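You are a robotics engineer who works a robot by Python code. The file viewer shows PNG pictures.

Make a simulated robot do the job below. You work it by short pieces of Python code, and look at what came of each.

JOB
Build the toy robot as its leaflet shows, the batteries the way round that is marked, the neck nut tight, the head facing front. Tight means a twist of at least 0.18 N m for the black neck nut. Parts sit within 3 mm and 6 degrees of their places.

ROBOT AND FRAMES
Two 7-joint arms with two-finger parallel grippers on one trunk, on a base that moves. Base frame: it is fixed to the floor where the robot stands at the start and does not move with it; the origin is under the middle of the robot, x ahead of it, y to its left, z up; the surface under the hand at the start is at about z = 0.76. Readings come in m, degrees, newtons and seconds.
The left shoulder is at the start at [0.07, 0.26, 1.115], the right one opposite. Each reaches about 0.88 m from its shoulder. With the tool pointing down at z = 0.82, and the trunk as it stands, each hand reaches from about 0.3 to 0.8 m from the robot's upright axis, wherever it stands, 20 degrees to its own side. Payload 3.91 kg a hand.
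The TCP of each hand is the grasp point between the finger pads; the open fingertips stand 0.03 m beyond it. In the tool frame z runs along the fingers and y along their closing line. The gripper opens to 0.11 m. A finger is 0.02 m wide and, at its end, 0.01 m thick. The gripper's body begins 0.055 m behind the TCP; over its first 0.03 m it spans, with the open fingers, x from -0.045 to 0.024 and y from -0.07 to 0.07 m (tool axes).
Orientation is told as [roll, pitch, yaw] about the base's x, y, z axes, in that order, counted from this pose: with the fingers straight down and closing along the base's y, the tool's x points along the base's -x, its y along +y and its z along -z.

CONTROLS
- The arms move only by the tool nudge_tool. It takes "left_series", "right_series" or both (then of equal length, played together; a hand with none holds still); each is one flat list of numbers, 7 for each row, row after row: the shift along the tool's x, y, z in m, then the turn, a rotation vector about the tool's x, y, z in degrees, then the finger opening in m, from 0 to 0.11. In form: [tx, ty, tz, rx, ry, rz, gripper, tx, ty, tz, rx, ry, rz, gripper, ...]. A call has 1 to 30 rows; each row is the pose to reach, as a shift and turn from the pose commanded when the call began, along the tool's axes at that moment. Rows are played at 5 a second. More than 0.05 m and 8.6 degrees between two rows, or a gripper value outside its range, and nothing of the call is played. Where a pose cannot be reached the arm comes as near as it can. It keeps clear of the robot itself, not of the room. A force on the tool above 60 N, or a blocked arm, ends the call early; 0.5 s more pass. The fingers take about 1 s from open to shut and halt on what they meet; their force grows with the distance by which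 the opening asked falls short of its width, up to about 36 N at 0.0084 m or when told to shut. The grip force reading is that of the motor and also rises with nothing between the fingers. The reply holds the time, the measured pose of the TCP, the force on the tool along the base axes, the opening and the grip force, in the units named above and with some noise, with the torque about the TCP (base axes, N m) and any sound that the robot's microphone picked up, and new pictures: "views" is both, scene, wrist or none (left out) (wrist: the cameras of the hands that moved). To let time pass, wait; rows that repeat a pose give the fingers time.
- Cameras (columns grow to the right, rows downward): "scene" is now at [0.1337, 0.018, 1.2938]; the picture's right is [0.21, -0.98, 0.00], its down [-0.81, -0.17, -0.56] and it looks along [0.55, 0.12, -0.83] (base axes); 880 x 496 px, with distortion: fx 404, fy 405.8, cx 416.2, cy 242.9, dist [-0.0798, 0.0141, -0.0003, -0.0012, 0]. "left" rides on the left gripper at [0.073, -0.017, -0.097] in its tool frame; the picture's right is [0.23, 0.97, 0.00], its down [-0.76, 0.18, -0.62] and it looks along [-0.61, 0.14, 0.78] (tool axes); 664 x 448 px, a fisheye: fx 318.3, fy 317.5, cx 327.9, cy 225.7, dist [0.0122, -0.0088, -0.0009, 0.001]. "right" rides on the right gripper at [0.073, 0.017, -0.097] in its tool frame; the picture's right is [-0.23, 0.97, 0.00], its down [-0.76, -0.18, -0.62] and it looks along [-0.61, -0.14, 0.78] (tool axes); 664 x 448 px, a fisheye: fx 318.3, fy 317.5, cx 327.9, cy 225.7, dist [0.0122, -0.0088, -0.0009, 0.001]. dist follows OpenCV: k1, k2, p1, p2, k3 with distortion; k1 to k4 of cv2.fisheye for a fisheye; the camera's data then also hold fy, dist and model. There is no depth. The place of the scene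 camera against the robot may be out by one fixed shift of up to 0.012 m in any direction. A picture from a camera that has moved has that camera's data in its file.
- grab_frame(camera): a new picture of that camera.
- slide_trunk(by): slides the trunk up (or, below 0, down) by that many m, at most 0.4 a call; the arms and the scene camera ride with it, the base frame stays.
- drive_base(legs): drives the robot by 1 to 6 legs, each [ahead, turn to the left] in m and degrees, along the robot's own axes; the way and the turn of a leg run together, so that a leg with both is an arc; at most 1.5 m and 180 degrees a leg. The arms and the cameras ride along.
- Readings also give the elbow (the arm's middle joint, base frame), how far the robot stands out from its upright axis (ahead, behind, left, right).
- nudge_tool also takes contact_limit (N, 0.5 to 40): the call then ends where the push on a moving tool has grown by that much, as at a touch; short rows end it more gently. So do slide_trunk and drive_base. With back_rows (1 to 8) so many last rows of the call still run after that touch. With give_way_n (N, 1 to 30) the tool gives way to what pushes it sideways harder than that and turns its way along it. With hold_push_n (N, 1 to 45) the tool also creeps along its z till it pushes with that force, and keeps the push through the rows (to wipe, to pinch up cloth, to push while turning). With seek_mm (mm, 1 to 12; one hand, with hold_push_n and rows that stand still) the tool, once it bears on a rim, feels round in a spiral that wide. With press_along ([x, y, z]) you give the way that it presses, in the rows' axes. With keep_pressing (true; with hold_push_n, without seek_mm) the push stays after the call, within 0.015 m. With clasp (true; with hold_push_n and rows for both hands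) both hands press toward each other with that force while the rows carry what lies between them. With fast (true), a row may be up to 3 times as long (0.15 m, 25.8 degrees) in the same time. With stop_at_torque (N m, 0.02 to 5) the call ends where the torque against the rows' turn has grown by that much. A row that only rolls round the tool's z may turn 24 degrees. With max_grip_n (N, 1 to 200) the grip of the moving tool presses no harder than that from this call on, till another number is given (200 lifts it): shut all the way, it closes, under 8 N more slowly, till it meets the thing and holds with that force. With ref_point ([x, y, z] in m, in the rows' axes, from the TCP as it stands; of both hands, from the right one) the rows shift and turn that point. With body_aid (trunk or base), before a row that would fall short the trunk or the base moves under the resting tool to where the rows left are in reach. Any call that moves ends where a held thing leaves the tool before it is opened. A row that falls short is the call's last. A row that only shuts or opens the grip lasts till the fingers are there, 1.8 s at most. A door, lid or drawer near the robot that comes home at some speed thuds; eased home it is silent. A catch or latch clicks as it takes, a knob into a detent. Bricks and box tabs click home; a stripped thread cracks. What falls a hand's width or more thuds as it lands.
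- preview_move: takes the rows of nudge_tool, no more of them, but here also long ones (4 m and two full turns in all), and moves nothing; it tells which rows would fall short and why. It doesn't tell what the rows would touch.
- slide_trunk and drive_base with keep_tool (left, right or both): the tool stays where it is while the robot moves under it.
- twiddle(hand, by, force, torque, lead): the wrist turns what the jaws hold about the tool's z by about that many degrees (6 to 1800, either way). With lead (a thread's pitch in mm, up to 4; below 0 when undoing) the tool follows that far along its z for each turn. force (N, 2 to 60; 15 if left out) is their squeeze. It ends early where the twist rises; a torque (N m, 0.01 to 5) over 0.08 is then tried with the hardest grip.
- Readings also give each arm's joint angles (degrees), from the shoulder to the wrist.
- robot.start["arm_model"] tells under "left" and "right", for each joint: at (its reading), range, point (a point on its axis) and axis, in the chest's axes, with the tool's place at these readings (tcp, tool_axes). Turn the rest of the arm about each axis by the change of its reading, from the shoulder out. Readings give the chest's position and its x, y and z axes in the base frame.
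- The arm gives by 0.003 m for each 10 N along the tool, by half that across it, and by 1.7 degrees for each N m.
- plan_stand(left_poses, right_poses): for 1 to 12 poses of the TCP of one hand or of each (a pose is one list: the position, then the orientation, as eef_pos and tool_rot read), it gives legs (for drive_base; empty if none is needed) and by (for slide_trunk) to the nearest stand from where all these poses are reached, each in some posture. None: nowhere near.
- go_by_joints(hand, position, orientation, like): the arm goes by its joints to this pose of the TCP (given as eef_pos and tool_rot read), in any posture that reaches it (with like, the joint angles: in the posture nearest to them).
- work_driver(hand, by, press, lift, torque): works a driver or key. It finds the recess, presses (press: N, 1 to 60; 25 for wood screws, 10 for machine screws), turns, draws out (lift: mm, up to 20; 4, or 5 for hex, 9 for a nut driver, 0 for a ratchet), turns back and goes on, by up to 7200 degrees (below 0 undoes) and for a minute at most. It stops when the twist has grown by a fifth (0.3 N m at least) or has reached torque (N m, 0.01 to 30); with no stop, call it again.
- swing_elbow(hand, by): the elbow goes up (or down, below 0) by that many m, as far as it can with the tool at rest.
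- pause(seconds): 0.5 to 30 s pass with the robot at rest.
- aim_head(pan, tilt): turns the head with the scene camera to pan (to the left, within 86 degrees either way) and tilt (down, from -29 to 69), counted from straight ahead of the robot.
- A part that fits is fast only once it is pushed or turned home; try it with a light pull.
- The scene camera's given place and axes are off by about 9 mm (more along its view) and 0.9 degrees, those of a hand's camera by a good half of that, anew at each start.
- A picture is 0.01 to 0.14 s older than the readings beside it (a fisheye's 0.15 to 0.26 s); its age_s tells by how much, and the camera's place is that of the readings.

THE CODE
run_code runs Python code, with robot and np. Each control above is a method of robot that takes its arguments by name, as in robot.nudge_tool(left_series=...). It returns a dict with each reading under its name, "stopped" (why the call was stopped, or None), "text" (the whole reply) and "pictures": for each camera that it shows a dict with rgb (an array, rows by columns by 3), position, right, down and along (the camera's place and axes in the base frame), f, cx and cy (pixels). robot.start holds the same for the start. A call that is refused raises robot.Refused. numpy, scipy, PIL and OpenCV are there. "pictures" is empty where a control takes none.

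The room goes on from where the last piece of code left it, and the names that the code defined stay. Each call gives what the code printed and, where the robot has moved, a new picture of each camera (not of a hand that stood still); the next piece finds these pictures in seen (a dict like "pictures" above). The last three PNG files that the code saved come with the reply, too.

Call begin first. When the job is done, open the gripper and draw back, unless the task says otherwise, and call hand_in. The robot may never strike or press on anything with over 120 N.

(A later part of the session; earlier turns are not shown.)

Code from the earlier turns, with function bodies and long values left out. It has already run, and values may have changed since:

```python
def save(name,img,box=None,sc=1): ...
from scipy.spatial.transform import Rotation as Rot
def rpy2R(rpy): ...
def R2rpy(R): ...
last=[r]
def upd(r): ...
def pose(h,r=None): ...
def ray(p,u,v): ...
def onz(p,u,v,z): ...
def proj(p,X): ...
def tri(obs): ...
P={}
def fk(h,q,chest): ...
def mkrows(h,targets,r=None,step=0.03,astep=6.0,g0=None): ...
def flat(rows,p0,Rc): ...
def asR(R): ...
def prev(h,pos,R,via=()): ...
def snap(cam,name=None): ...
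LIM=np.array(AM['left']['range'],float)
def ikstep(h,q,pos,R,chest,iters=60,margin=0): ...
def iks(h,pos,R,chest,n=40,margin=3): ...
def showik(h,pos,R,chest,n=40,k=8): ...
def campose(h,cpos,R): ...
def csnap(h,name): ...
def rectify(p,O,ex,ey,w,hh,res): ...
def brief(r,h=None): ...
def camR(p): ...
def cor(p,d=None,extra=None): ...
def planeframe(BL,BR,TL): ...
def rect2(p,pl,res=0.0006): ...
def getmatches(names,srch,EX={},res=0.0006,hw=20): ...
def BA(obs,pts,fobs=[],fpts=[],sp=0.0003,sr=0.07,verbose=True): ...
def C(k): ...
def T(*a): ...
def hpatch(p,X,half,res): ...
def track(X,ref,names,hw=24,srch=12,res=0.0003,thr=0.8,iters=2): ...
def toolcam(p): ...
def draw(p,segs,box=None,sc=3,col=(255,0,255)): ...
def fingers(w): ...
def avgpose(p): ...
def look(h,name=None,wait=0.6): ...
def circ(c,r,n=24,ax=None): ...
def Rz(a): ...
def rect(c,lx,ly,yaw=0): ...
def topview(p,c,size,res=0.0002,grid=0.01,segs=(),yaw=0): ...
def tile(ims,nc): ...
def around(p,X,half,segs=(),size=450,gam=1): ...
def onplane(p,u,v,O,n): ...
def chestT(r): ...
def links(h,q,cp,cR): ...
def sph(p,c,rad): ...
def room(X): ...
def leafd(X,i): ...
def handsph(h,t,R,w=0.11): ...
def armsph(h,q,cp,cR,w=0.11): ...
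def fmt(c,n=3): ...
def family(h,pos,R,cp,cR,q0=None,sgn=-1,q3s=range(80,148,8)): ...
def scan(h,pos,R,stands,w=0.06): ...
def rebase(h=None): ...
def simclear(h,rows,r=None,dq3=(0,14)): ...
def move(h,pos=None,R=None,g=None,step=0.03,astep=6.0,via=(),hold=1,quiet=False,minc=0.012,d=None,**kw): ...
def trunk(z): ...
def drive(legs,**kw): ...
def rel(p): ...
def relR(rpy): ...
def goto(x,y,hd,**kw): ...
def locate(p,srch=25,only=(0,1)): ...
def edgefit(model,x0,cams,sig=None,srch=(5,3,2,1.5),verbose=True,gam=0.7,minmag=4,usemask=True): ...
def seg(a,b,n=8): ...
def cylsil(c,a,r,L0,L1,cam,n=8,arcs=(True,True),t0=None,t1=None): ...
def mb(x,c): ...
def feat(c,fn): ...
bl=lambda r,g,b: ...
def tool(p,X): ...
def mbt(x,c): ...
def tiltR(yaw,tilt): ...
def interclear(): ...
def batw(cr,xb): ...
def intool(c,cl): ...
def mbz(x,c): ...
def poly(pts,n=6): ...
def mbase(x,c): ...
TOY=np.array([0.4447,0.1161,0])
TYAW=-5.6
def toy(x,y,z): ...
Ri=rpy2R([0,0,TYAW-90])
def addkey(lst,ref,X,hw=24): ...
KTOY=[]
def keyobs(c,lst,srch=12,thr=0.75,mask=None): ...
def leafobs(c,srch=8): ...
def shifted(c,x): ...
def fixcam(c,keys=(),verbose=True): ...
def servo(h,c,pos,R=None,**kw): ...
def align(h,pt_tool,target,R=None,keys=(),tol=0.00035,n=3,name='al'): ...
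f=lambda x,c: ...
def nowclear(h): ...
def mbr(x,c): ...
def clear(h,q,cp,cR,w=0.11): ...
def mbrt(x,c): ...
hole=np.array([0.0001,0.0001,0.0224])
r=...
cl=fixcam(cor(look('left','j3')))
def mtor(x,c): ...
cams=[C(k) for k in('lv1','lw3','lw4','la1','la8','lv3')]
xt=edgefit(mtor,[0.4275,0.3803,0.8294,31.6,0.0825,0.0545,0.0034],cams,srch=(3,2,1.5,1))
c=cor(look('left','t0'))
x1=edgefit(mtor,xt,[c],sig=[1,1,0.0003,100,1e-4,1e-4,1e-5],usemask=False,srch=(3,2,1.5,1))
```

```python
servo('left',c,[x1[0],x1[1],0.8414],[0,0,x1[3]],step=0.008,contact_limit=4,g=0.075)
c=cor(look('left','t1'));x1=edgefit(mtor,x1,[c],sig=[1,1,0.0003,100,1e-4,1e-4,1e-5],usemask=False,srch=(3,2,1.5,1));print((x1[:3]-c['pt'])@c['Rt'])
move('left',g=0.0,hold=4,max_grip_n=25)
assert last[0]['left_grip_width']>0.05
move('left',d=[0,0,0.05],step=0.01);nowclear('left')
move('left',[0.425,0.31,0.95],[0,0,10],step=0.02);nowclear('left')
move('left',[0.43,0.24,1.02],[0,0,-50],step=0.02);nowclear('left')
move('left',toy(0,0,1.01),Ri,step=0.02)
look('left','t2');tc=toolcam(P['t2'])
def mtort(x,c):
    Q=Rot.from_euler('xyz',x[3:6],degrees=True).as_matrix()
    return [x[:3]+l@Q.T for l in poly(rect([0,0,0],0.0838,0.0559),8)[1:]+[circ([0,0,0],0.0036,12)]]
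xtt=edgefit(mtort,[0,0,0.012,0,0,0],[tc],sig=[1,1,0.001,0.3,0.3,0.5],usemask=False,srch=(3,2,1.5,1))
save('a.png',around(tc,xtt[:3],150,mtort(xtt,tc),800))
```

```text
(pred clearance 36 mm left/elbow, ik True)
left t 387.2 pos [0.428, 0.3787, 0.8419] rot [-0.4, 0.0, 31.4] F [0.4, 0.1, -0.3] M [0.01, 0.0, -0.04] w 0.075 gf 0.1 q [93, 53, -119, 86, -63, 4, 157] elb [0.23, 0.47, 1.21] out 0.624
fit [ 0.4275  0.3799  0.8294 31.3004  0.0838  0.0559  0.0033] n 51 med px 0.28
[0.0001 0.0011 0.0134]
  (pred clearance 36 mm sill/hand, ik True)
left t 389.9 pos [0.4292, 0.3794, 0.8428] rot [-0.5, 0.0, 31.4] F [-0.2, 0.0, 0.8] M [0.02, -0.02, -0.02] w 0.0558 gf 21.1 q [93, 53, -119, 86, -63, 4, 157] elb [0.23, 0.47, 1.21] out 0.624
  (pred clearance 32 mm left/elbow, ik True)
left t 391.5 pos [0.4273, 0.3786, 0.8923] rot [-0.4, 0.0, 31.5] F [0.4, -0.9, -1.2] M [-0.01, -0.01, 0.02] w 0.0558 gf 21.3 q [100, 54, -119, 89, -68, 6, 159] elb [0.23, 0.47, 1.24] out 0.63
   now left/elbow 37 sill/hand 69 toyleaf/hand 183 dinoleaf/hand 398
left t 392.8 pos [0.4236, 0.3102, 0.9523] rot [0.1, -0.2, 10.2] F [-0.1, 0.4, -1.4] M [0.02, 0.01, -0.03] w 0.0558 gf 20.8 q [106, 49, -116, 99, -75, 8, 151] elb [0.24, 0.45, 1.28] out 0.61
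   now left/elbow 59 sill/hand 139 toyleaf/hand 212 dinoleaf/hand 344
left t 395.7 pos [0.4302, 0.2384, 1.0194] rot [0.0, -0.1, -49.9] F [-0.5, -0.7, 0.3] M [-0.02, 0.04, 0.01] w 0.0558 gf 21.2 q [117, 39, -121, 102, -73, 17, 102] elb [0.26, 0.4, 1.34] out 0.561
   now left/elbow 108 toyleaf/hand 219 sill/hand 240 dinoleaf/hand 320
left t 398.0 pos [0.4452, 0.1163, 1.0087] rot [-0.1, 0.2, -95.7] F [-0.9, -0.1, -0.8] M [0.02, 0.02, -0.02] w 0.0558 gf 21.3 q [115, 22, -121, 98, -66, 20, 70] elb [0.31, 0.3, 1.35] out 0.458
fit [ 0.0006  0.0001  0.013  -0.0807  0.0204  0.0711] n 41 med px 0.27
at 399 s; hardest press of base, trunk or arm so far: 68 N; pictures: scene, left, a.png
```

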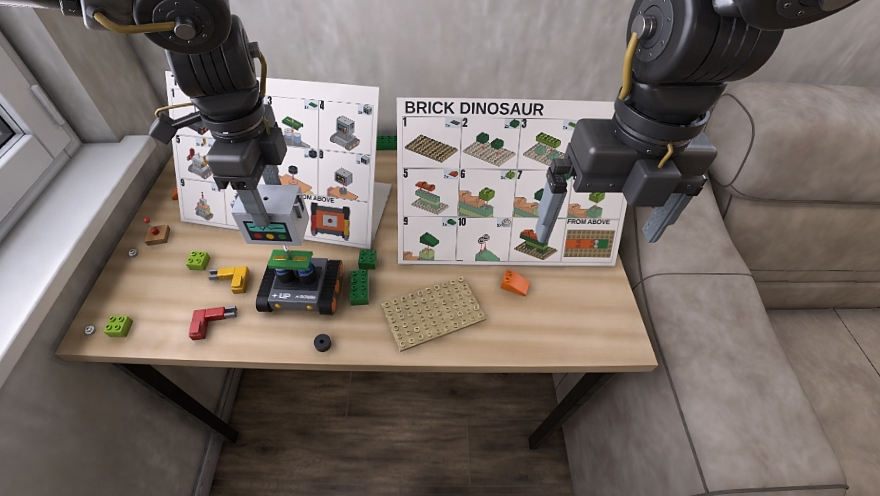

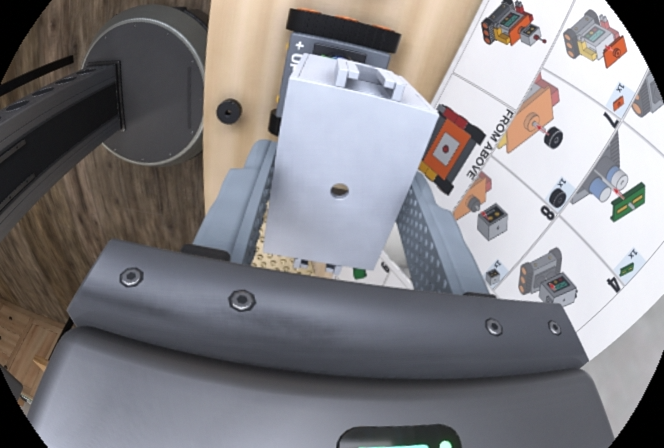

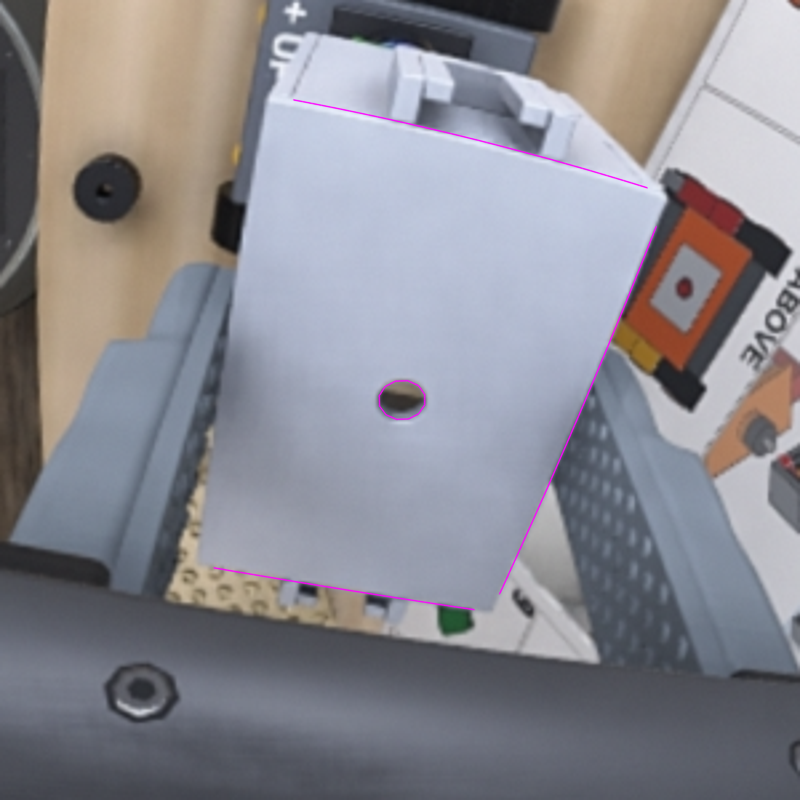

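```python
hole=np.array([0.0004,0.0001,0.013])
move('left',toy(0,0,0.936)-Ri@hole,Ri,step=0.01,contact_limit=3)
cl=align('left',hole,toy(0,0,0.934),Ri,KTOY,tol=0.0006)
r=move('left',d=[0,0,-0.020],step=0.003,contact_limit=3)
assert not r['stopped']
cl=align('left',hole,toy(0,0,0.913),Ri,KTOY)
r=move('left',d=[0,0,-0.014],step=0.0015,contact_limit=3)
print('top z',pose('left')[0][2]-hole[2])
if not r['stopped']:
    r=move('left',d=[0,0,-0.032],step=0.002,contact_limit=4)
    print('top z',pose('left')[0][2]-hole[2])
cl=fixcam(cor(look('left','t3')),KTOY);print(last[0]['left_ft_force'],tool(cl,hole)-TOY)
cs=cor(look('scene','t4'))
save('a.png',around(cs,toy(0,0,0.83),60,[],800,gam=0.7))
```

```text
left t 401.4 pos [0.446, 0.117, 0.9486] rot [-0.1, 0.2, -95.6] F [0.1, 0.6, 0.0] M [-0.01, 0.02, 0.03] w 0.0558 gf 21.0 q [108, 22, -122, 97, -63, 14, 70] elb [0.32, 0.3, 1.31] out 0.458
err mm [-1.25 -1.15 -0.95] deg [-0.25 -0.09 -0.09]
err mm [ 0.61  0.64 -0.38] deg [ 0.25 -0.08 -0.12]
err mm [ 0.15 -0.28  0.08] deg [-0.26 -0.09  0.39]
err mm [-0.26  0.27 -0.23] deg [ 0.3   0.35 -0.07]
left t 407.7 pos [0.4448, 0.1162, 0.9259] rot [0.4, -0.3, -95.6] F [0.8, 0.3, -0.4] M [-0.02, 0.01, 0.01] w 0.0558 gf 21.1 q [106, 22, -124, 97, -61, 11, 70] elb [0.33, 0.29, 1.3] out 0.457
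err mm [ 0.01  0.31 -0.7 ] deg [ 0.28  0.39 -0.09]
err mm [-0.49 -0.45 -0.28] deg [-0.25 -0.1  -0.13]
err mm [0.43 0.34 0.31] deg [ 0.22 -0.11 -0.15]
err mm [ 0.1  -0.72 -0.37] deg [ 0.24 -0.14 -0.12]
left t 414.6 pos [0.4461, 0.1165, 0.9131] rot [-0.1, -0.3, -95.4] F [-0.8, 0.1, -0.8] M [0.0, 0.01, -0.01] w 0.0558 gf 21.4 q [104, 22, -124, 96, -60, 11, 70] elb [0.33, 0.3, 1.29] out 0.456
top z 0.9001
left t 418.7 pos [0.4438, 0.1147, 0.8819] rot [-0.4, 0.1, -95.6] F [0.0, 0.3, 0.9] M [0.02, 0.02, -0.01] w 0.0558 gf 21.4 q [101, 21, -125, 94, -59, 8, 69] elb [0.33, 0.29, 1.26] out 0.452
STOPPED stopped in row 17 (left hand): the force on the tool changed by as much as was asked; the commanded pose now lies on the row's line, as far along as the tool got
  >> stopped in row 17 (left hand): the force on the tool changed by as much as was asked; the commanded pose now lies on the row's line, as far along as the tool got
top z 0.8689
fix left 8 1 [ 0.44  0.15  0.1   0.02 -0.01  0.1 ] res 0.07 toy marks off mm [[-0.0, 0.1]]
[0.0, 0.1, 0.4] [-0.     -0.001   0.8691]
at 420 s; hardest press of base, trunk or arm so far: 68 N; pictures: scene, left, a.png
```

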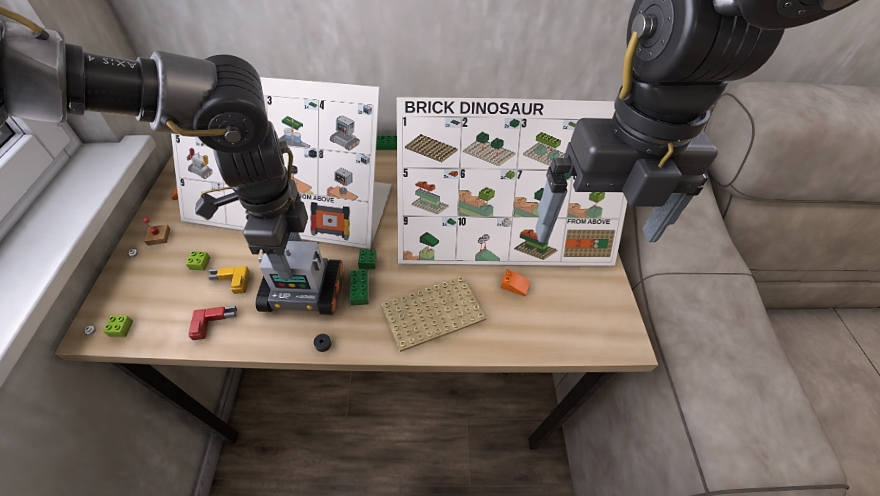

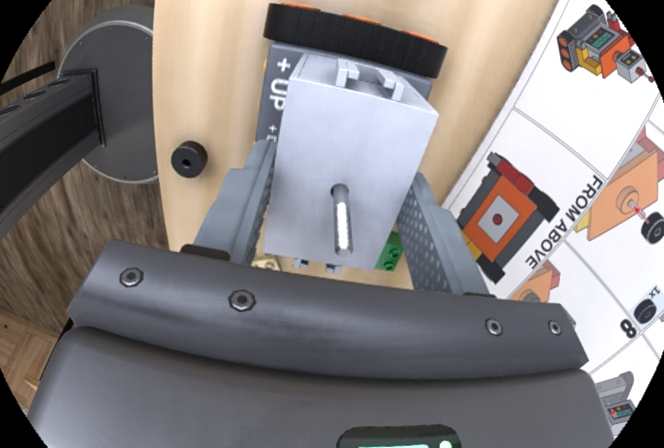

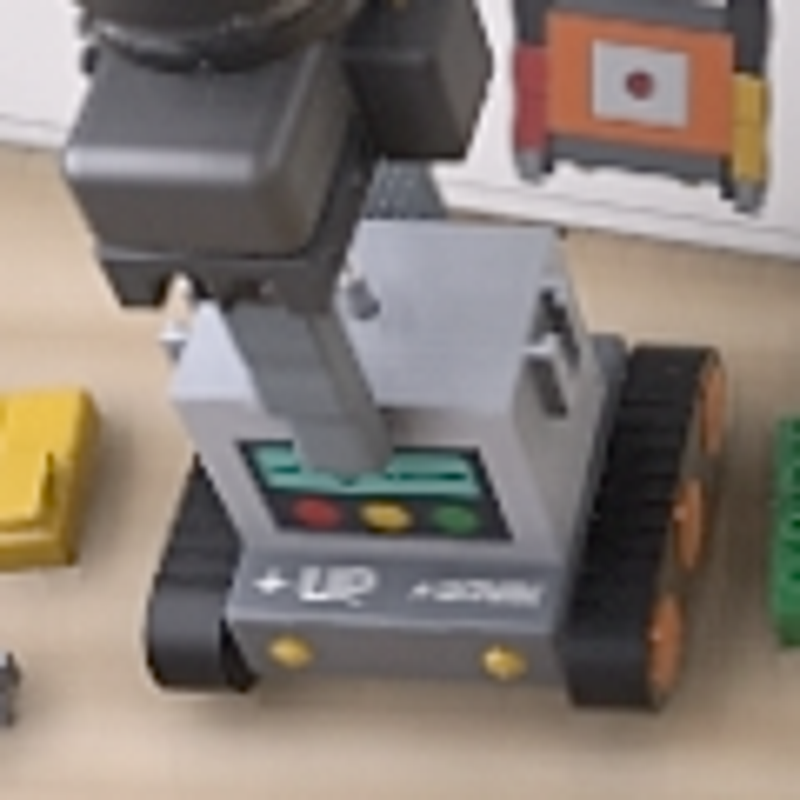

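```python
move('left',g=0.075,hold=3)
move('left',d=[0,0,0.03],step=0.01,g=0.085)
FX={}
def flook(h,name,keys=None):
    FX[name]=fixcam(cor(look(h,name)),KTOY if keys is None else keys);return FX[name]
move('left',toy(0,0.02,0.925),g=0.11);flook('left','u0')
move('left',toy(0,0.06,0.95),Ri);flook('left','u1')
move('left',toy(0,0.0,0.96),[0,0,-200],astep=8)
move('left',toy(0,-0.02,0.945),[0,0,TYAW-270],astep=8);flook('left','u2')
move('left',toy(0,-0.06,0.95));flook('left','u3')
cams=[FX[k] for k in('u0','u1','u2','u3')]
xt=edgefit(mtor,[*toy(0,0,0.8693),TYAW+90,0.0838,0.0559,0.0036],cams,srch=(3,2,1.5,1))
save('a.png',tile([topview(c,[xt[0],xt[1],xt[2]-0.0005],0.12,0.00018,0.005,yaw=xt[3]-90) for c in cams],2))
```

```text
left t 421.0 pos [0.444, 0.1147, 0.8817] rot [-0.4, 0.0, -95.5] F [0.4, 0.2, 0.5] M [-0.01, -0.02, 0.02] w 0.0748 gf 0.1 q [101, 21, -125, 94, -59, 8, 69] elb [0.33, 0.29, 1.26] out 0.452
left t 422.1 pos [0.4436, 0.1159, 0.9126] rot [-0.4, 0.1, -95.5] F [0.7, -0.4, 0.4] M [0.03, -0.01, 0.02] w 0.0847 gf 0.1 q [104, 22, -123, 95, -61, 10, 69] elb [0.33, 0.3, 1.28] out 0.456
left t 423.2 pos [0.4462, 0.1364, 0.9255] rot [-0.4, 0.0, -95.5] F [-0.2, -0.4, 0.3] M [-0.01, -0.02, -0.01] w 0.1098 gf 0.0 q [106, 24, -123, 96, -62, 12, 67] elb [0.32, 0.31, 1.29] out 0.474
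fix left 16 2 [ 0.23 -0.2  -1.21  0.04 -0.03  0.02] res 0.05 toy marks off mm [[-0.0, 0.2], [-0.1, -0.1]]
left t 424.8 pos [0.4516, 0.1761, 0.9509] rot [0.2, -0.2, -95.6] F [-0.2, -0.5, -0.3] M [0.0, 0.0, -0.01] w 0.1098 gf 0.0 q [110, 29, -125, 97, -63, 14, 63] elb [0.31, 0.34, 1.31] out 0.504
fix left 30 3 [-0.22 -0.71 -1.    0.03 -0.01  0.02] res 0.06 toy marks off mm [[0.1, 0.1], [-0.2, 0.1], [-0.0, -0.2]]
left t 428.9 pos [0.4442, 0.1154, 0.9602] rot [0.0, 0.2, 160.1] F [0.3, -0.1, 0.5] M [0.0, -0.02, -0.01] w 0.1098 gf 0.1 q [111, 22, -125, 98, -61, 15, -33] elb [0.32, 0.29, 1.32] out 0.455
left t 431.4 pos [0.4434, 0.0963, 0.9456] rot [0.2, 0.0, 84.2] F [0.1, 0.3, -0.3] M [-0.01, -0.01, 0.02] w 0.1098 gf 0.0 q [110, 18, -127, 97, -58, 15, -106] elb [0.32, 0.28, 1.32] out 0.434
fix left 15 0 [ 0.5   0.14 -0.39  0.01 -0.01  0.01] res 0.04 toy marks off mm []
left t 433.0 pos [0.4379, 0.057, 0.9492] rot [0.2, 0.0, 84.4] F [0.1, 0.4, 0.0] M [-0.03, -0.02, -0.03] w 0.1098 gf 0.1 q [109, 14, -124, 96, -59, 16, -103] elb [0.33, 0.24, 1.32] out 0.401
fix left 16 0 [ 0.78 -0.23  0.43 -0.03 -0.01  0.02] res 0.05 toy marks off mm []
fit [ 0.4445  0.1158  0.8694 84.5992  0.0836  0.0558  0.0038] n 179 med px 0.19
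at 434 s; hardest press of base, trunk or arm so far: 68 N; pictures: scene, left, a.png
```

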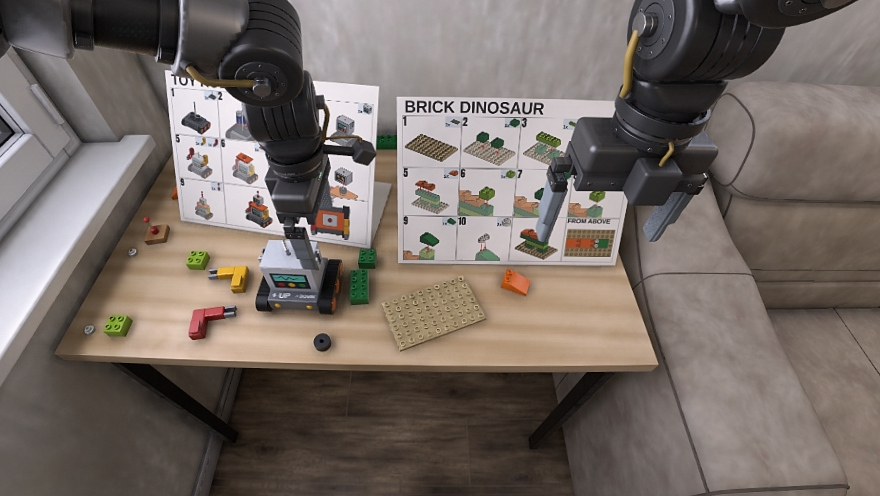

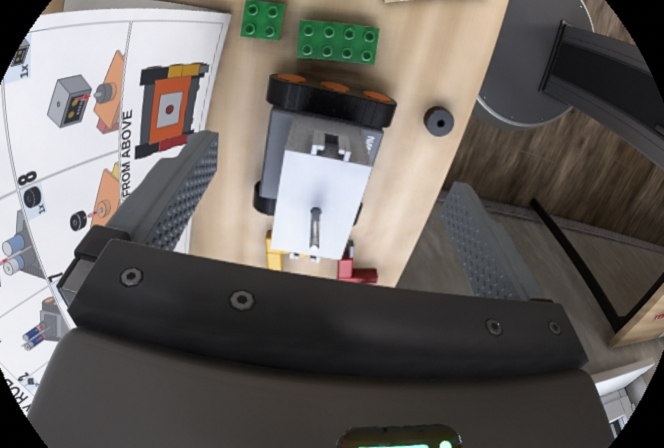

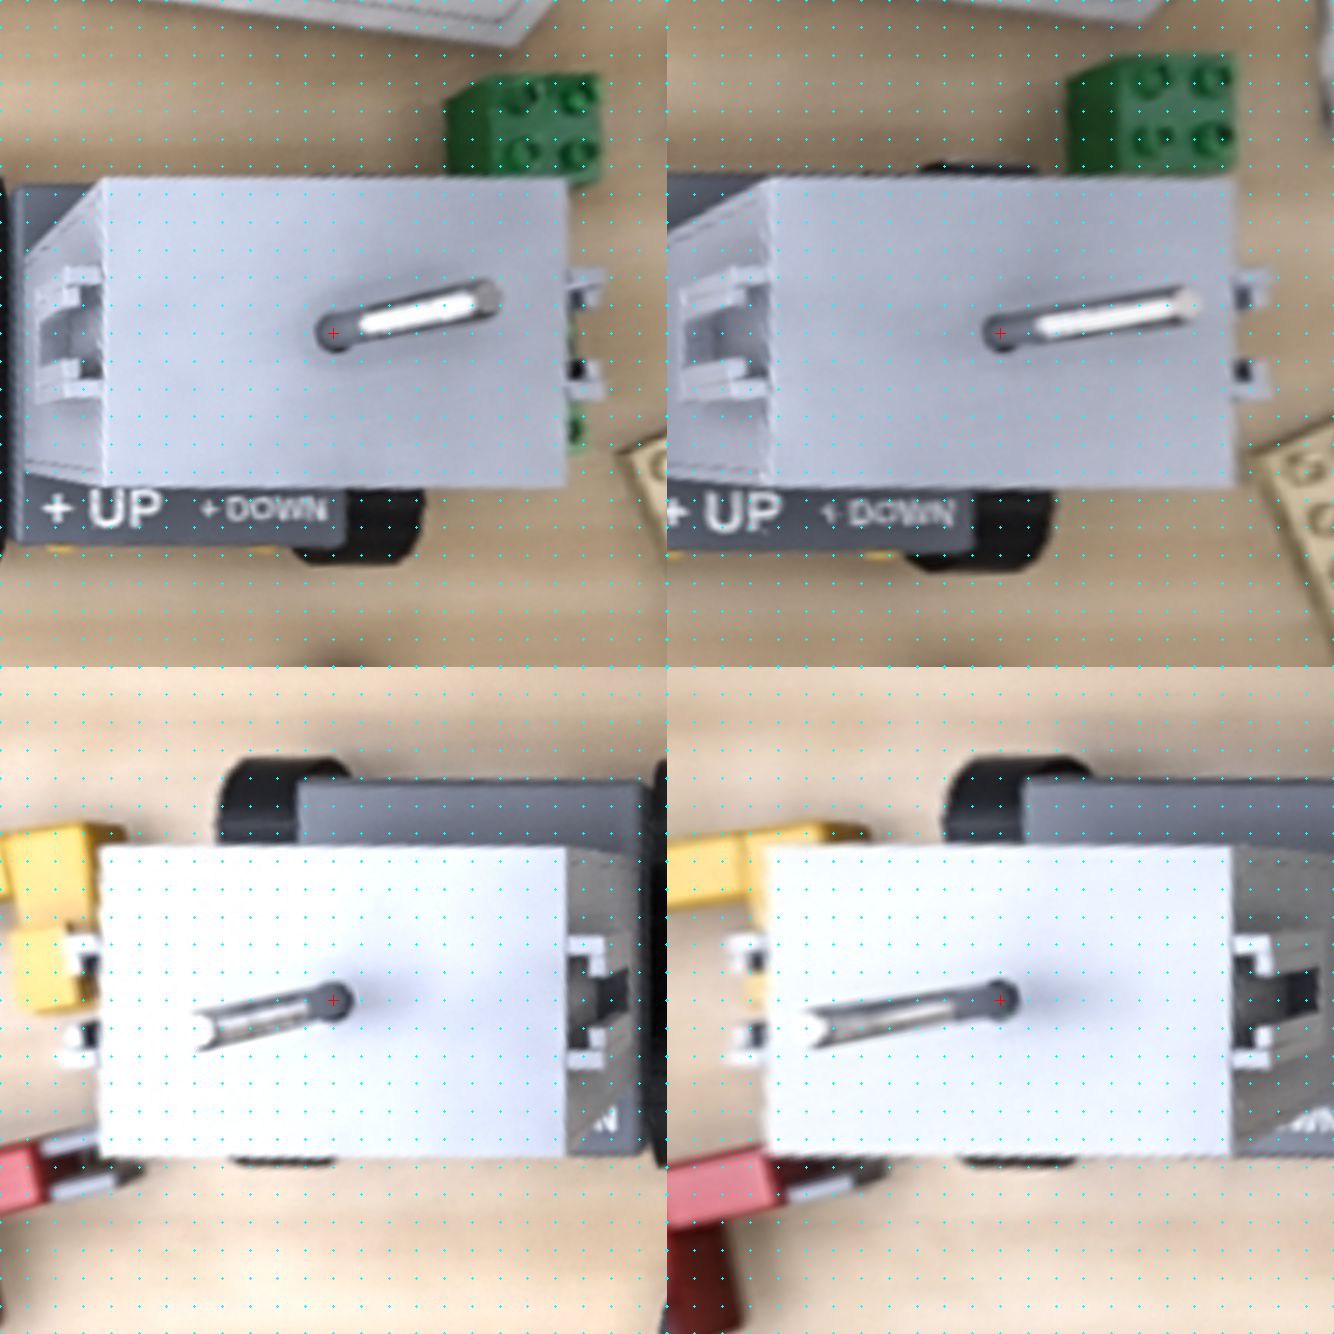

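```python
TORSO=xt.copy()
move('left',toy(0,0.0,0.98),[0,0,-200],astep=8)
move('left',[0.42,0.22,0.97],[0,0,-110],astep=8)
move('left',[0.46,0.25,0.87],[0,0,-95]);flook('left','v0')
move('left',[0.37,0.27,0.86],[0,0,-95]);nowclear('left');flook('left','v1')
move('left',[0.38,0.29,0.87],[0,0,-10],astep=8);nowclear('left');flook('left','v2')
move('left',[0.47,0.29,0.87],[0,0,-10],astep=8);nowclear('left');flook('left','v3')
ks=['v0','v1','v2','v3']
save('a.png',tile([around(FX[k],[0.365,0.27,0.775],70,[],600) for k in('v1','v2')]+[around(FX[k],[0.47,0.255,0.775],70,[],600) for k in('v0','v3')],2))
save('b.png',tile([topview(FX[k],[0.365,0.27,0.776],0.1,0.00016,0.005) for k in('v1','v2')]+[topview(FX[k],[0.47,0.255,0.776],0.1,0.00016,0.005) for k in('v0','v3')],2))
```

```text
left t 436.1 pos [0.4444, 0.1174, 0.9803] rot [0.3, 0.2, 160.3] F [-0.8, -0.1, -0.5] M [0.0, 0.0, 0.02] w 0.1098 gf 0.0 q [108, 24, -116, 98, -70, 14, -35] elb [0.32, 0.31, 1.32] out 0.468
left t 439.2 pos [0.4183, 0.2181, 0.9704] rot [0.1, -0.1, -109.9] F [-0.2, 0.5, 0.4] M [0.0, -0.03, 0.0] w 0.1098 gf 0.1 q [109, 39, -118, 105, -71, 10, 47] elb [0.28, 0.4, 1.31] out 0.557
left t 440.6 pos [0.4596, 0.2509, 0.869] rot [-0.1, -0.2, -95.2] F [0.3, -0.4, -0.6] M [0.0, -0.02, 0.03] w 0.1098 gf 0.1 q [96, 37, -121, 88, -63, 6, 48] elb [0.3, 0.39, 1.23] out 0.552
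fix left 9 1 [ 0.52  0.01 -0.81 -0.    0.02  0.02] res 0.07 toy marks off mm [[-0.0, 0.1]]
left t 442.5 pos [0.3694, 0.271, 0.8591] rot [0.3, -0.1, -95.0] F [0.9, 0.3, -0.1] M [-0.02, 0.03, 0.03] w 0.1098 gf 0.1 q [97, 48, -122, 110, -63, -4, 57] elb [0.26, 0.45, 1.23] out 0.605
   now left/elbow 64 sill/cam 137 toyleaf/hand 164 dinoleaf/hand 313
fix left 14 0 [-0.3  -0.38 -0.08 -0.01  0.01 -0.01] res 0.03 toy marks off mm []
left t 445.9 pos [0.3814, 0.2892, 0.8689] rot [0.0, 0.0, -9.9] F [-0.5, -0.1, -0.4] M [0.02, -0.02, 0.0] w 0.1098 gf 0.0 q [95, 51, -116, 106, -68, -3, 137] elb [0.24, 0.46, 1.23] out 0.615
   now left/elbow 53 sill/hand 128 toyleaf/hand 216 dinoleaf/hand 312
fix left 0 3 [ 0.42 -0.16  0.13  0.   -0.01  0.  ] res 0.05 toy marks off mm [[0.0, 0.0], [-0.1, 0.0], [0.1, -0.1]]
left t 447.7 pos [0.4713, 0.2905, 0.8706] rot [0.0, 0.0, -10.0] F [-0.6, 0.3, 0.0] M [0.0, 0.0, -0.01] w 0.1098 gf 0.0 q [94, 41, -116, 83, -67, 6, 125] elb [0.28, 0.41, 1.22] out 0.568
   now left/elbow 101 sill/hand 121 toyleaf/hand 137 dinoleaf/hand 286
fix left 1 3 [-0.47 -0.03 -0.09  0.01  0.01  0.  ] res 0.11 toy marks off mm [[0.0, 0.1], [-0.0, 0.1], [0.2, -0.3]]
at 448 s; hardest press of base, trunk or arm so far: 68 N; pictures: scene, left, a.png, b.png
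```

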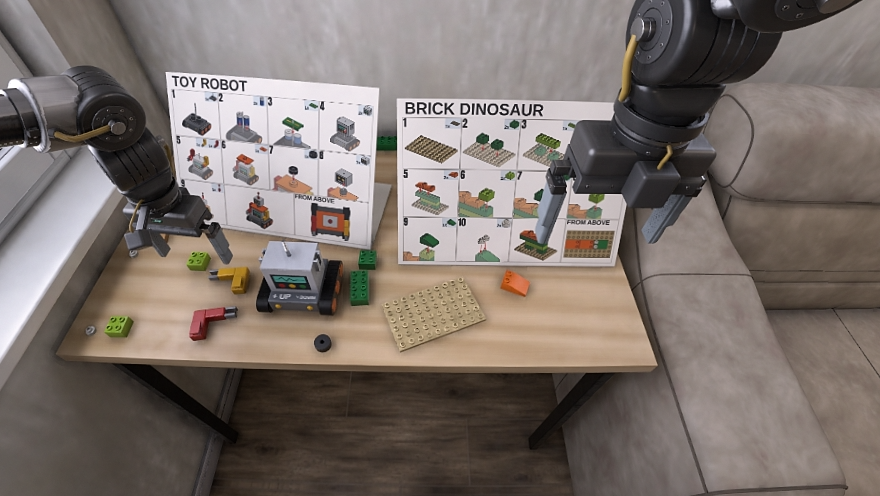

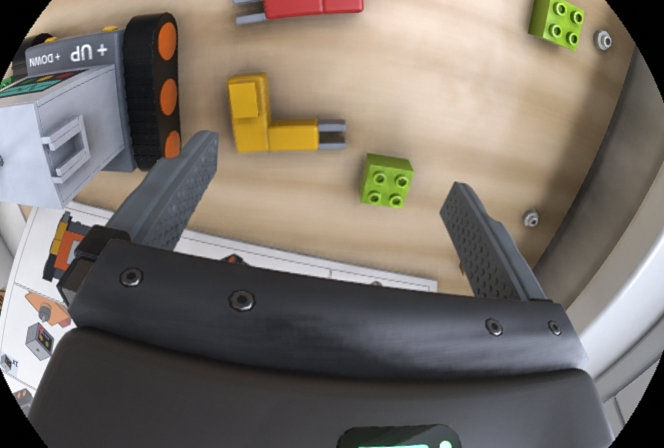

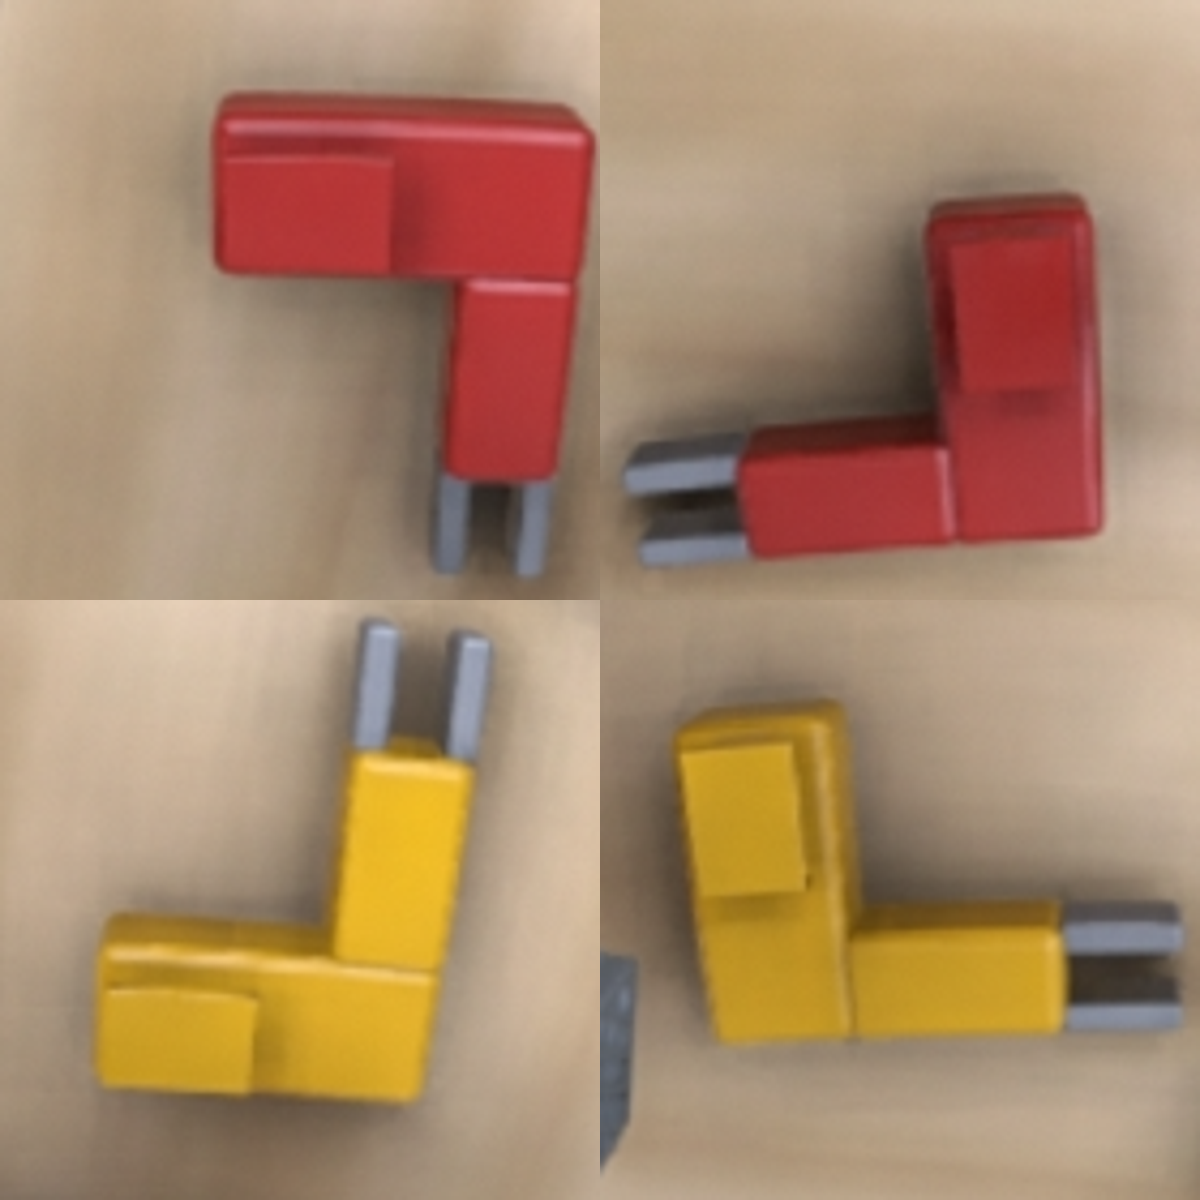

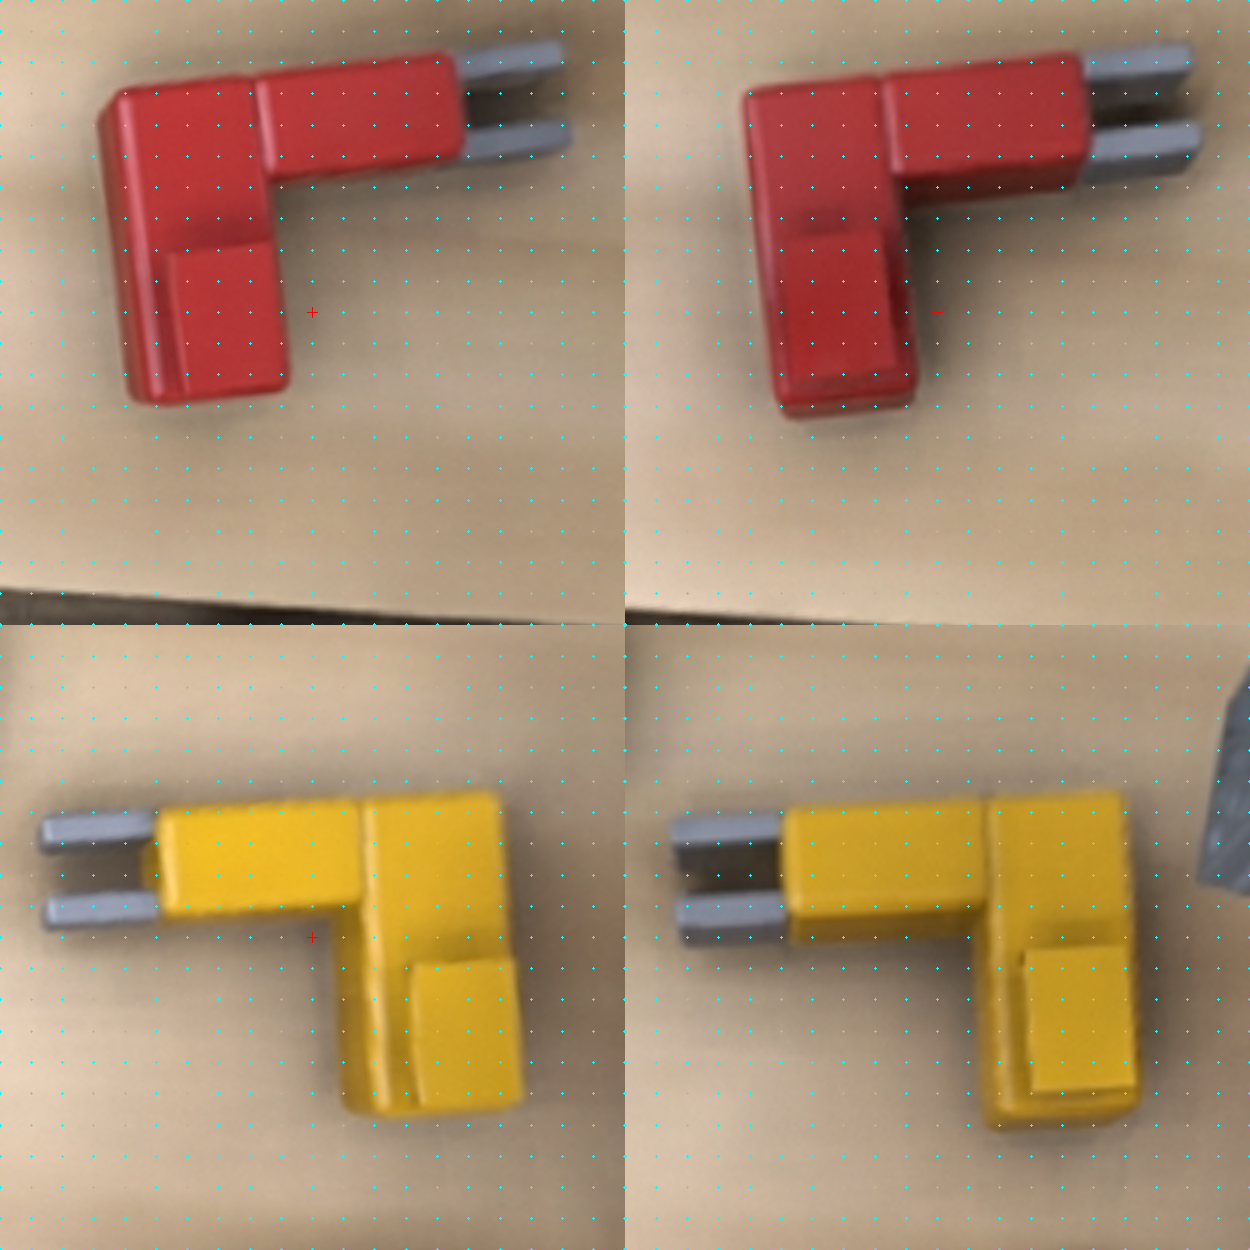

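```python
def marm0(x,c,sg):
    # x: shoulder-end centre (x,y), yaw of u, thickness, tab top, tab half width, tab u0,u1, length, half width
    Q=Rz(x[2]);W=lambda u,f,n:np.array([x[0],x[1],0.7598+n])+Q@[u,sg*f,0]
    L=poly([W(x[6],-x[5],x[4]),W(x[7],-x[5],x[4]),W(x[7],x[5],x[4]),W(x[6],x[5],x[4]),W(x[6],-x[5],x[4])],5)
    for a,b,nr in[((0,-x[9]),(x[8],-x[9]),(0,-1)),((x[8],-x[9]),(x[8],0.043),(1,0)),((0,-x[9]),(0,x[9]),(-1,0)),((0,x[9]),(0.03,x[9]),(0,1)),((x[10],0.014),(x[10],0.043),(-1,0))]:
        facing=(c['position']-W(*a,0.008))@(Q@[nr[0],sg*nr[1],0])>0
        n=0.001 if facing else x[3]-0.001
        L+=poly([W(*a,n),W(*b,n)],7)
    return L
ARM={}
for nm,sg,x0,ks in[('red',-1,[0.3515,0.2805,5.5],['v1','v2','v0']),('yel',1,[0.4415,0.232,4],['v0','v3','v1'])]:
    cams=[FX[k] for k in ks]+[C('lw2'),C('lw3')]
    x=edgefit(lambda x,c:marm0(x,c,sg),x0+[0.016,0.023,0.008,0.0005,0.0225,0.05,0.011,0.032],cams,srch=(3,2,1.5,1),minmag=3);ARM[nm]=x
    save('a.png' if nm=='red' else 'b.png',tile([around(c,[x[0]+0.025,x[1]+sg*0.012,0.775],hh,marm0(x,c,sg),450) for c,hh in zip(cams,(65,65,55,45,45))],3))
cp=np.array([-0.07,-0.07,1.21]);cR=Rz(22)
def best(h,pos,R,w=0.04):
    fam=family(h,pos,R,cp,cR,q3s=(112,124))
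    return ['%s %s'%(q.round(0).astype(int).tolist(),fmt(clear(h,q,cp,cR,w),1)) for q in fam]
print('place red',best('right',toy(0,0.06,0.88),[0,0,TYAW-270]))
print('place yel',best('right',toy(0,-0.06,0.88),[0,0,TYAW-90]))
print('pick',best('left',[0.39,0.25,0.79],[0,0,-85]))
for yw in(-15,-30):
    Q=cR@Rz(yw);Rr=Q@Rot.from_euler('x',45,degrees=True).as_matrix()@rpy2R([0,0,-90]);Rl=Q@Rot.from_euler('x',-45,degrees=True).as_matrix()@rpy2R([0,0,0]);H=cp+cR@[0.46,-0.08,-0.17]
    print(yw,H,best('right',H-Rr[:,2]*0.05,Rr),best('left',H-Rl[:,2]*0.03,Rl))
```

```text
fit [0.3518 0.2806 6.8155 0.0192 0.025  0.0075 0.0014 0.0231 0.0502 0.0119 0.0342] n 236 med px 0.32
fit [0.442  0.2342 2.6621 0.0194 0.0257 0.0081 0.0013 0.023  0.0497 0.0108 0.0304] n 249 med px 0.27
place red ['[91, -13, -112, 54, -72, 14, 96] toyleaf/hand 117', '[96, -14, -124, 59, -61, 23, 105] toyleaf/hand 117']
place yel ['[95, 8, -112, 90, -69, 4, -70] toyleaf/hand 104', '[101, 4, -124, 92, -56, 10, -65] toyleaf/hand 104']
pick ['[83, 12, -112, 78, -66, -2, 50] left/elbow 128', '[89, 9, -124, 81, -56, 4, 56] left/elbow 139']
-15 [0.3865 0.0281 1.04  ] [] []
-30 [0.3865 0.0281 1.04  ] ['[116, 43, -112, 139, -36, -15, -59] dinoleaf/hand 208', '[124, 40, -124, 139, -26, -16, -60] dinoleaf/hand 208'] ['[108, 13, -112, 95, -26, 38, 163] left/elbow 128', '[114, 10, -124, 95, -10, 40, 170] left/elbow 146']
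at 448 s; hardest press of base, trunk or arm so far: 68 N; pictures: a.png, b.png
```

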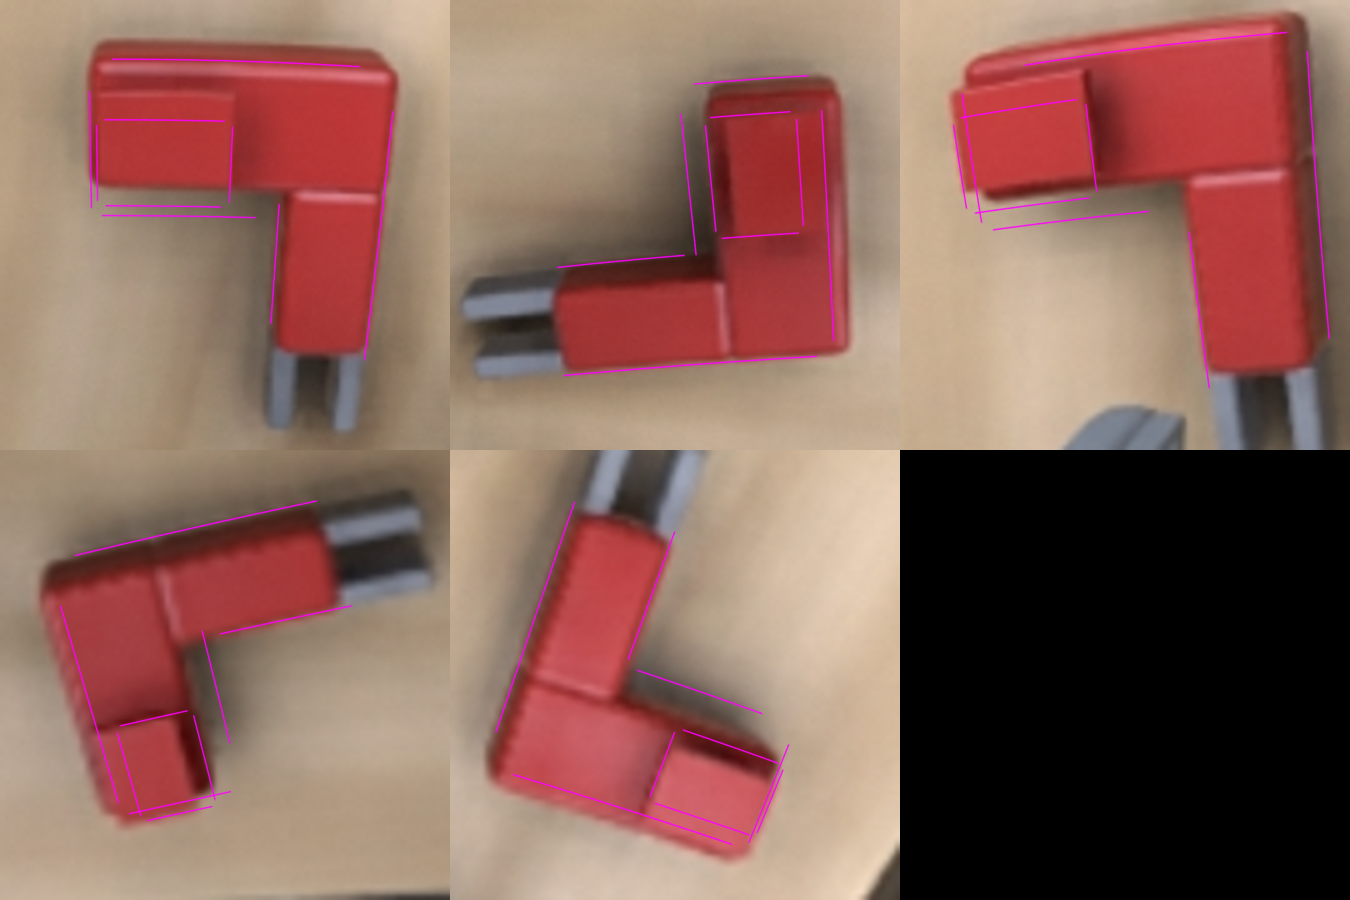

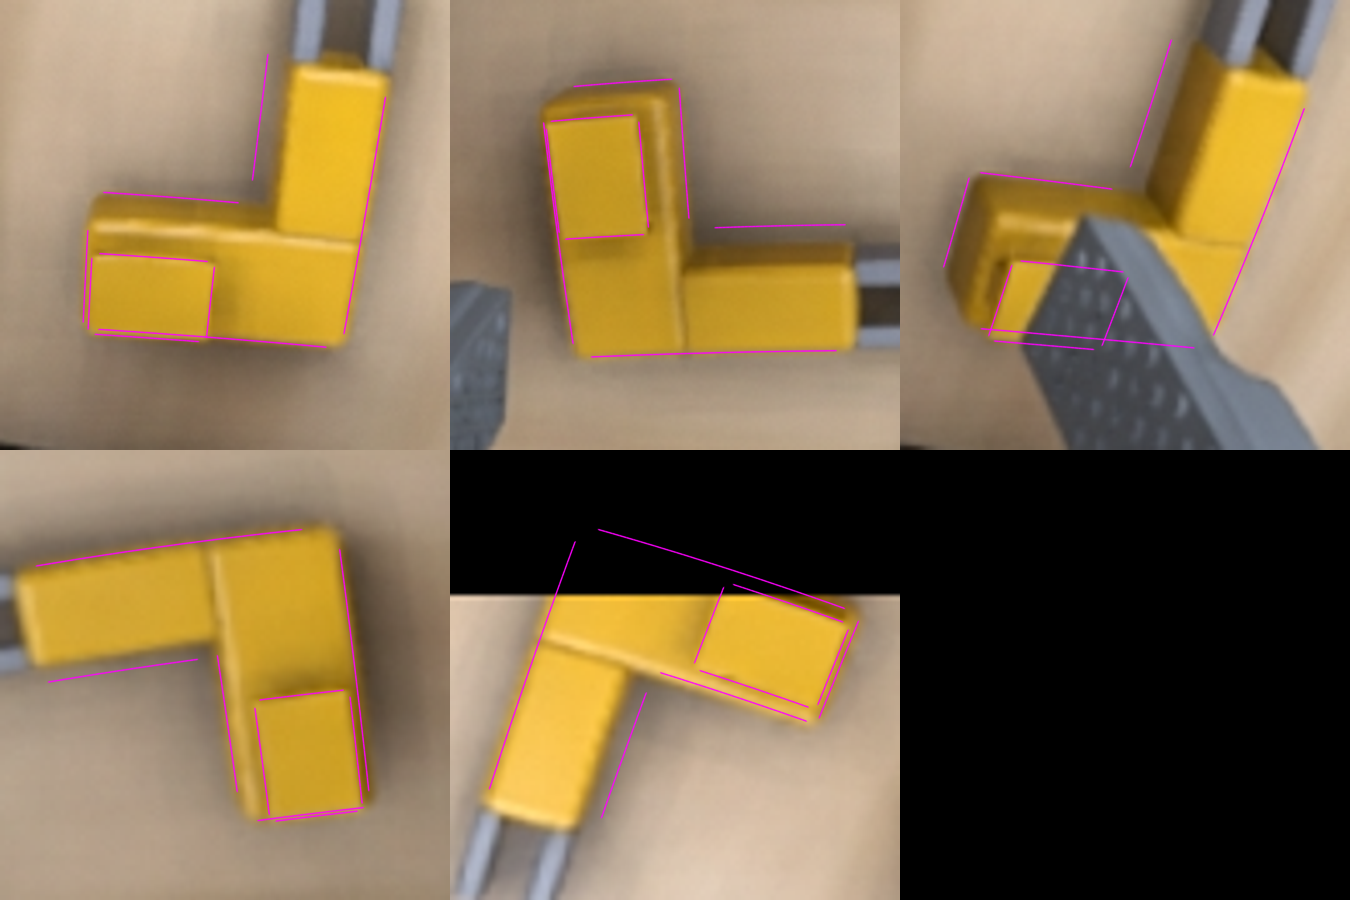

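```python
for nm,sg,x0,ks in[('red',-1,[0.3515,0.2855,6],['v1','v2','v0']),('yel',1,[0.442,0.2342,2.7],['v0','v3'])]:
    cams=[FX[k] for k in ks]+[C('lw2')]
    x=edgefit(lambda x,c:marm0(x,c,sg),x0+[0.0185,0.0257,0.0081,0.0012,0.023,0.05,0.011,0.034],cams,srch=(2,1.5,1),minmag=3);ARM[nm]=x
    if nm=='red': save('a.png',tile([around(c,[x[0]+0.025,x[1]+sg*0.012,0.775],hh,marm0(x,c,sg),450) for c,hh in zip(cams,(65,65,55,45,45))],4))
def ik1(h,pos,R,q0,q3=-115):
    sv=LIM[2].copy();LIM[2]=[q3-1e-3,q3+1e-3];q=np.array(q0,float);q[2]=q3
    q,ok=ikstep(h,q,cR.T@(pos-cp),cR.T@R,np.zeros(3));LIM[2]=sv
    return q,ok,float(np.minimum(q-LIM[:,0],LIM[:,1]-q).min())
res=[]
for yw in(-45,-35,-25):
  for tl in(45,60,70):
    for Hr in([0.5,-0.08,-0.17],[0.54,-0.1,-0.17],[0.5,-0.02,-0.17],[0.54,-0.02,-0.17],[0.5,-0.14,-0.17]):
        Q=cR@Rz(yw);Rr=Q@Rot.from_euler('x',tl,degrees=True).as_matrix()@rpy2R([0,0,-90]);Rl=Q@Rot.from_euler('x',tl-90,degrees=True).as_matrix()@rpy2R([0,0,0]);H=cp+cR@Hr
        qr,o1,m1=ik1('right',H-Rr[:,2]*0.05,Rr,[116,43,-112,139,-36,-15,-59]);ql,o2,m2=ik1('left',H-Rl[:,2]*0.03,Rl,[108,13,-112,95,-26,38,150])
        if o1 and o2: res.append((round(min(m1,m2)),yw,tl,Hr,qr.round().tolist(),ql.round().tolist(),fmt(clear('left',ql,cp,cR,0.03),1)))
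for a in sorted(res,key=lambda a:-a[0])[:8]: print(a)
```

```text
fit [0.3513 0.2849 6.5016 0.0195 0.0254 0.0084 0.0017 0.0231 0.0503 0.0112 0.0345] n 219 med px 0.26
fit [0.4421 0.2341 3.0254 0.0202 0.0257 0.0081 0.0014 0.023  0.0495 0.0107 0.0343] n 176 med px 0.18
(21, -35, 45, [0.54, -0.02, -0.17], [116.0, 29.0, -115.0, 123.0, -32.0, -15.0, -55.0], [106.0, 11.0, -115.0, 73.0, -37.0, 58.0, 141.0], 'left/elbow 133')
(20, -25, 70, [0.54, -0.02, -0.17], [96.0, 44.0, -115.0, 123.0, 1.0, -13.0, -93.0], [116.0, 5.0, -115.0, 82.0, -51.0, 39.0, 152.0], 'left/elbow 180')
(19, -25, 60, [0.54, -0.02, -0.17], [105.0, 40.0, -115.0, 123.0, -12.0, -12.0, -81.0], [113.0, 10.0, -115.0, 83.0, -43.0, 42.0, 153.0], 'left/elbow 147')
(18, -45, 45, [0.54, -0.02, -0.17], [118.0, 25.0, -115.0, 126.0, -38.0, -23.0, -39.0], [105.0, 3.0, -115.0, 59.0, -56.0, 68.0, 117.0], 'left/elbow 181')
(18, -35, 45, [0.54, -0.1, -0.17], [116.0, 43.0, -115.0, 126.0, -33.0, -9.0, -64.0], [105.0, 1.0, -115.0, 65.0, -33.0, 58.0, 148.0], 'toyleaf/hand 172')
(17, -25, 45, [0.54, -0.02, -0.17], [114.0, 32.0, -115.0, 118.0, -28.0, -4.0, -68.0], [107.0, 17.0, -115.0, 83.0, -29.0, 47.0, 155.0], 'left/elbow 107')
(16, -35, 60, [0.54, -0.02, -0.17], [105.0, 38.0, -115.0, 128.0, -15.0, -28.0, -72.0], [112.0, 6.0, -115.0, 76.0, -49.0, 49.0, 139.0], 'left/elbow 166')
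(16, -25, 70, [0.54, -0.1, -0.17], [97.0, 57.0, -115.0, 123.0, -2.0, -2.0, -97.0], [114.0, -7.0, -115.0, 70.0, -50.0, 43.0, 155.0], 'dinoleaf/hand 177')
at 448 s; hardest press of base, trunk or arm so far: 68 N; pictures: a.png
```

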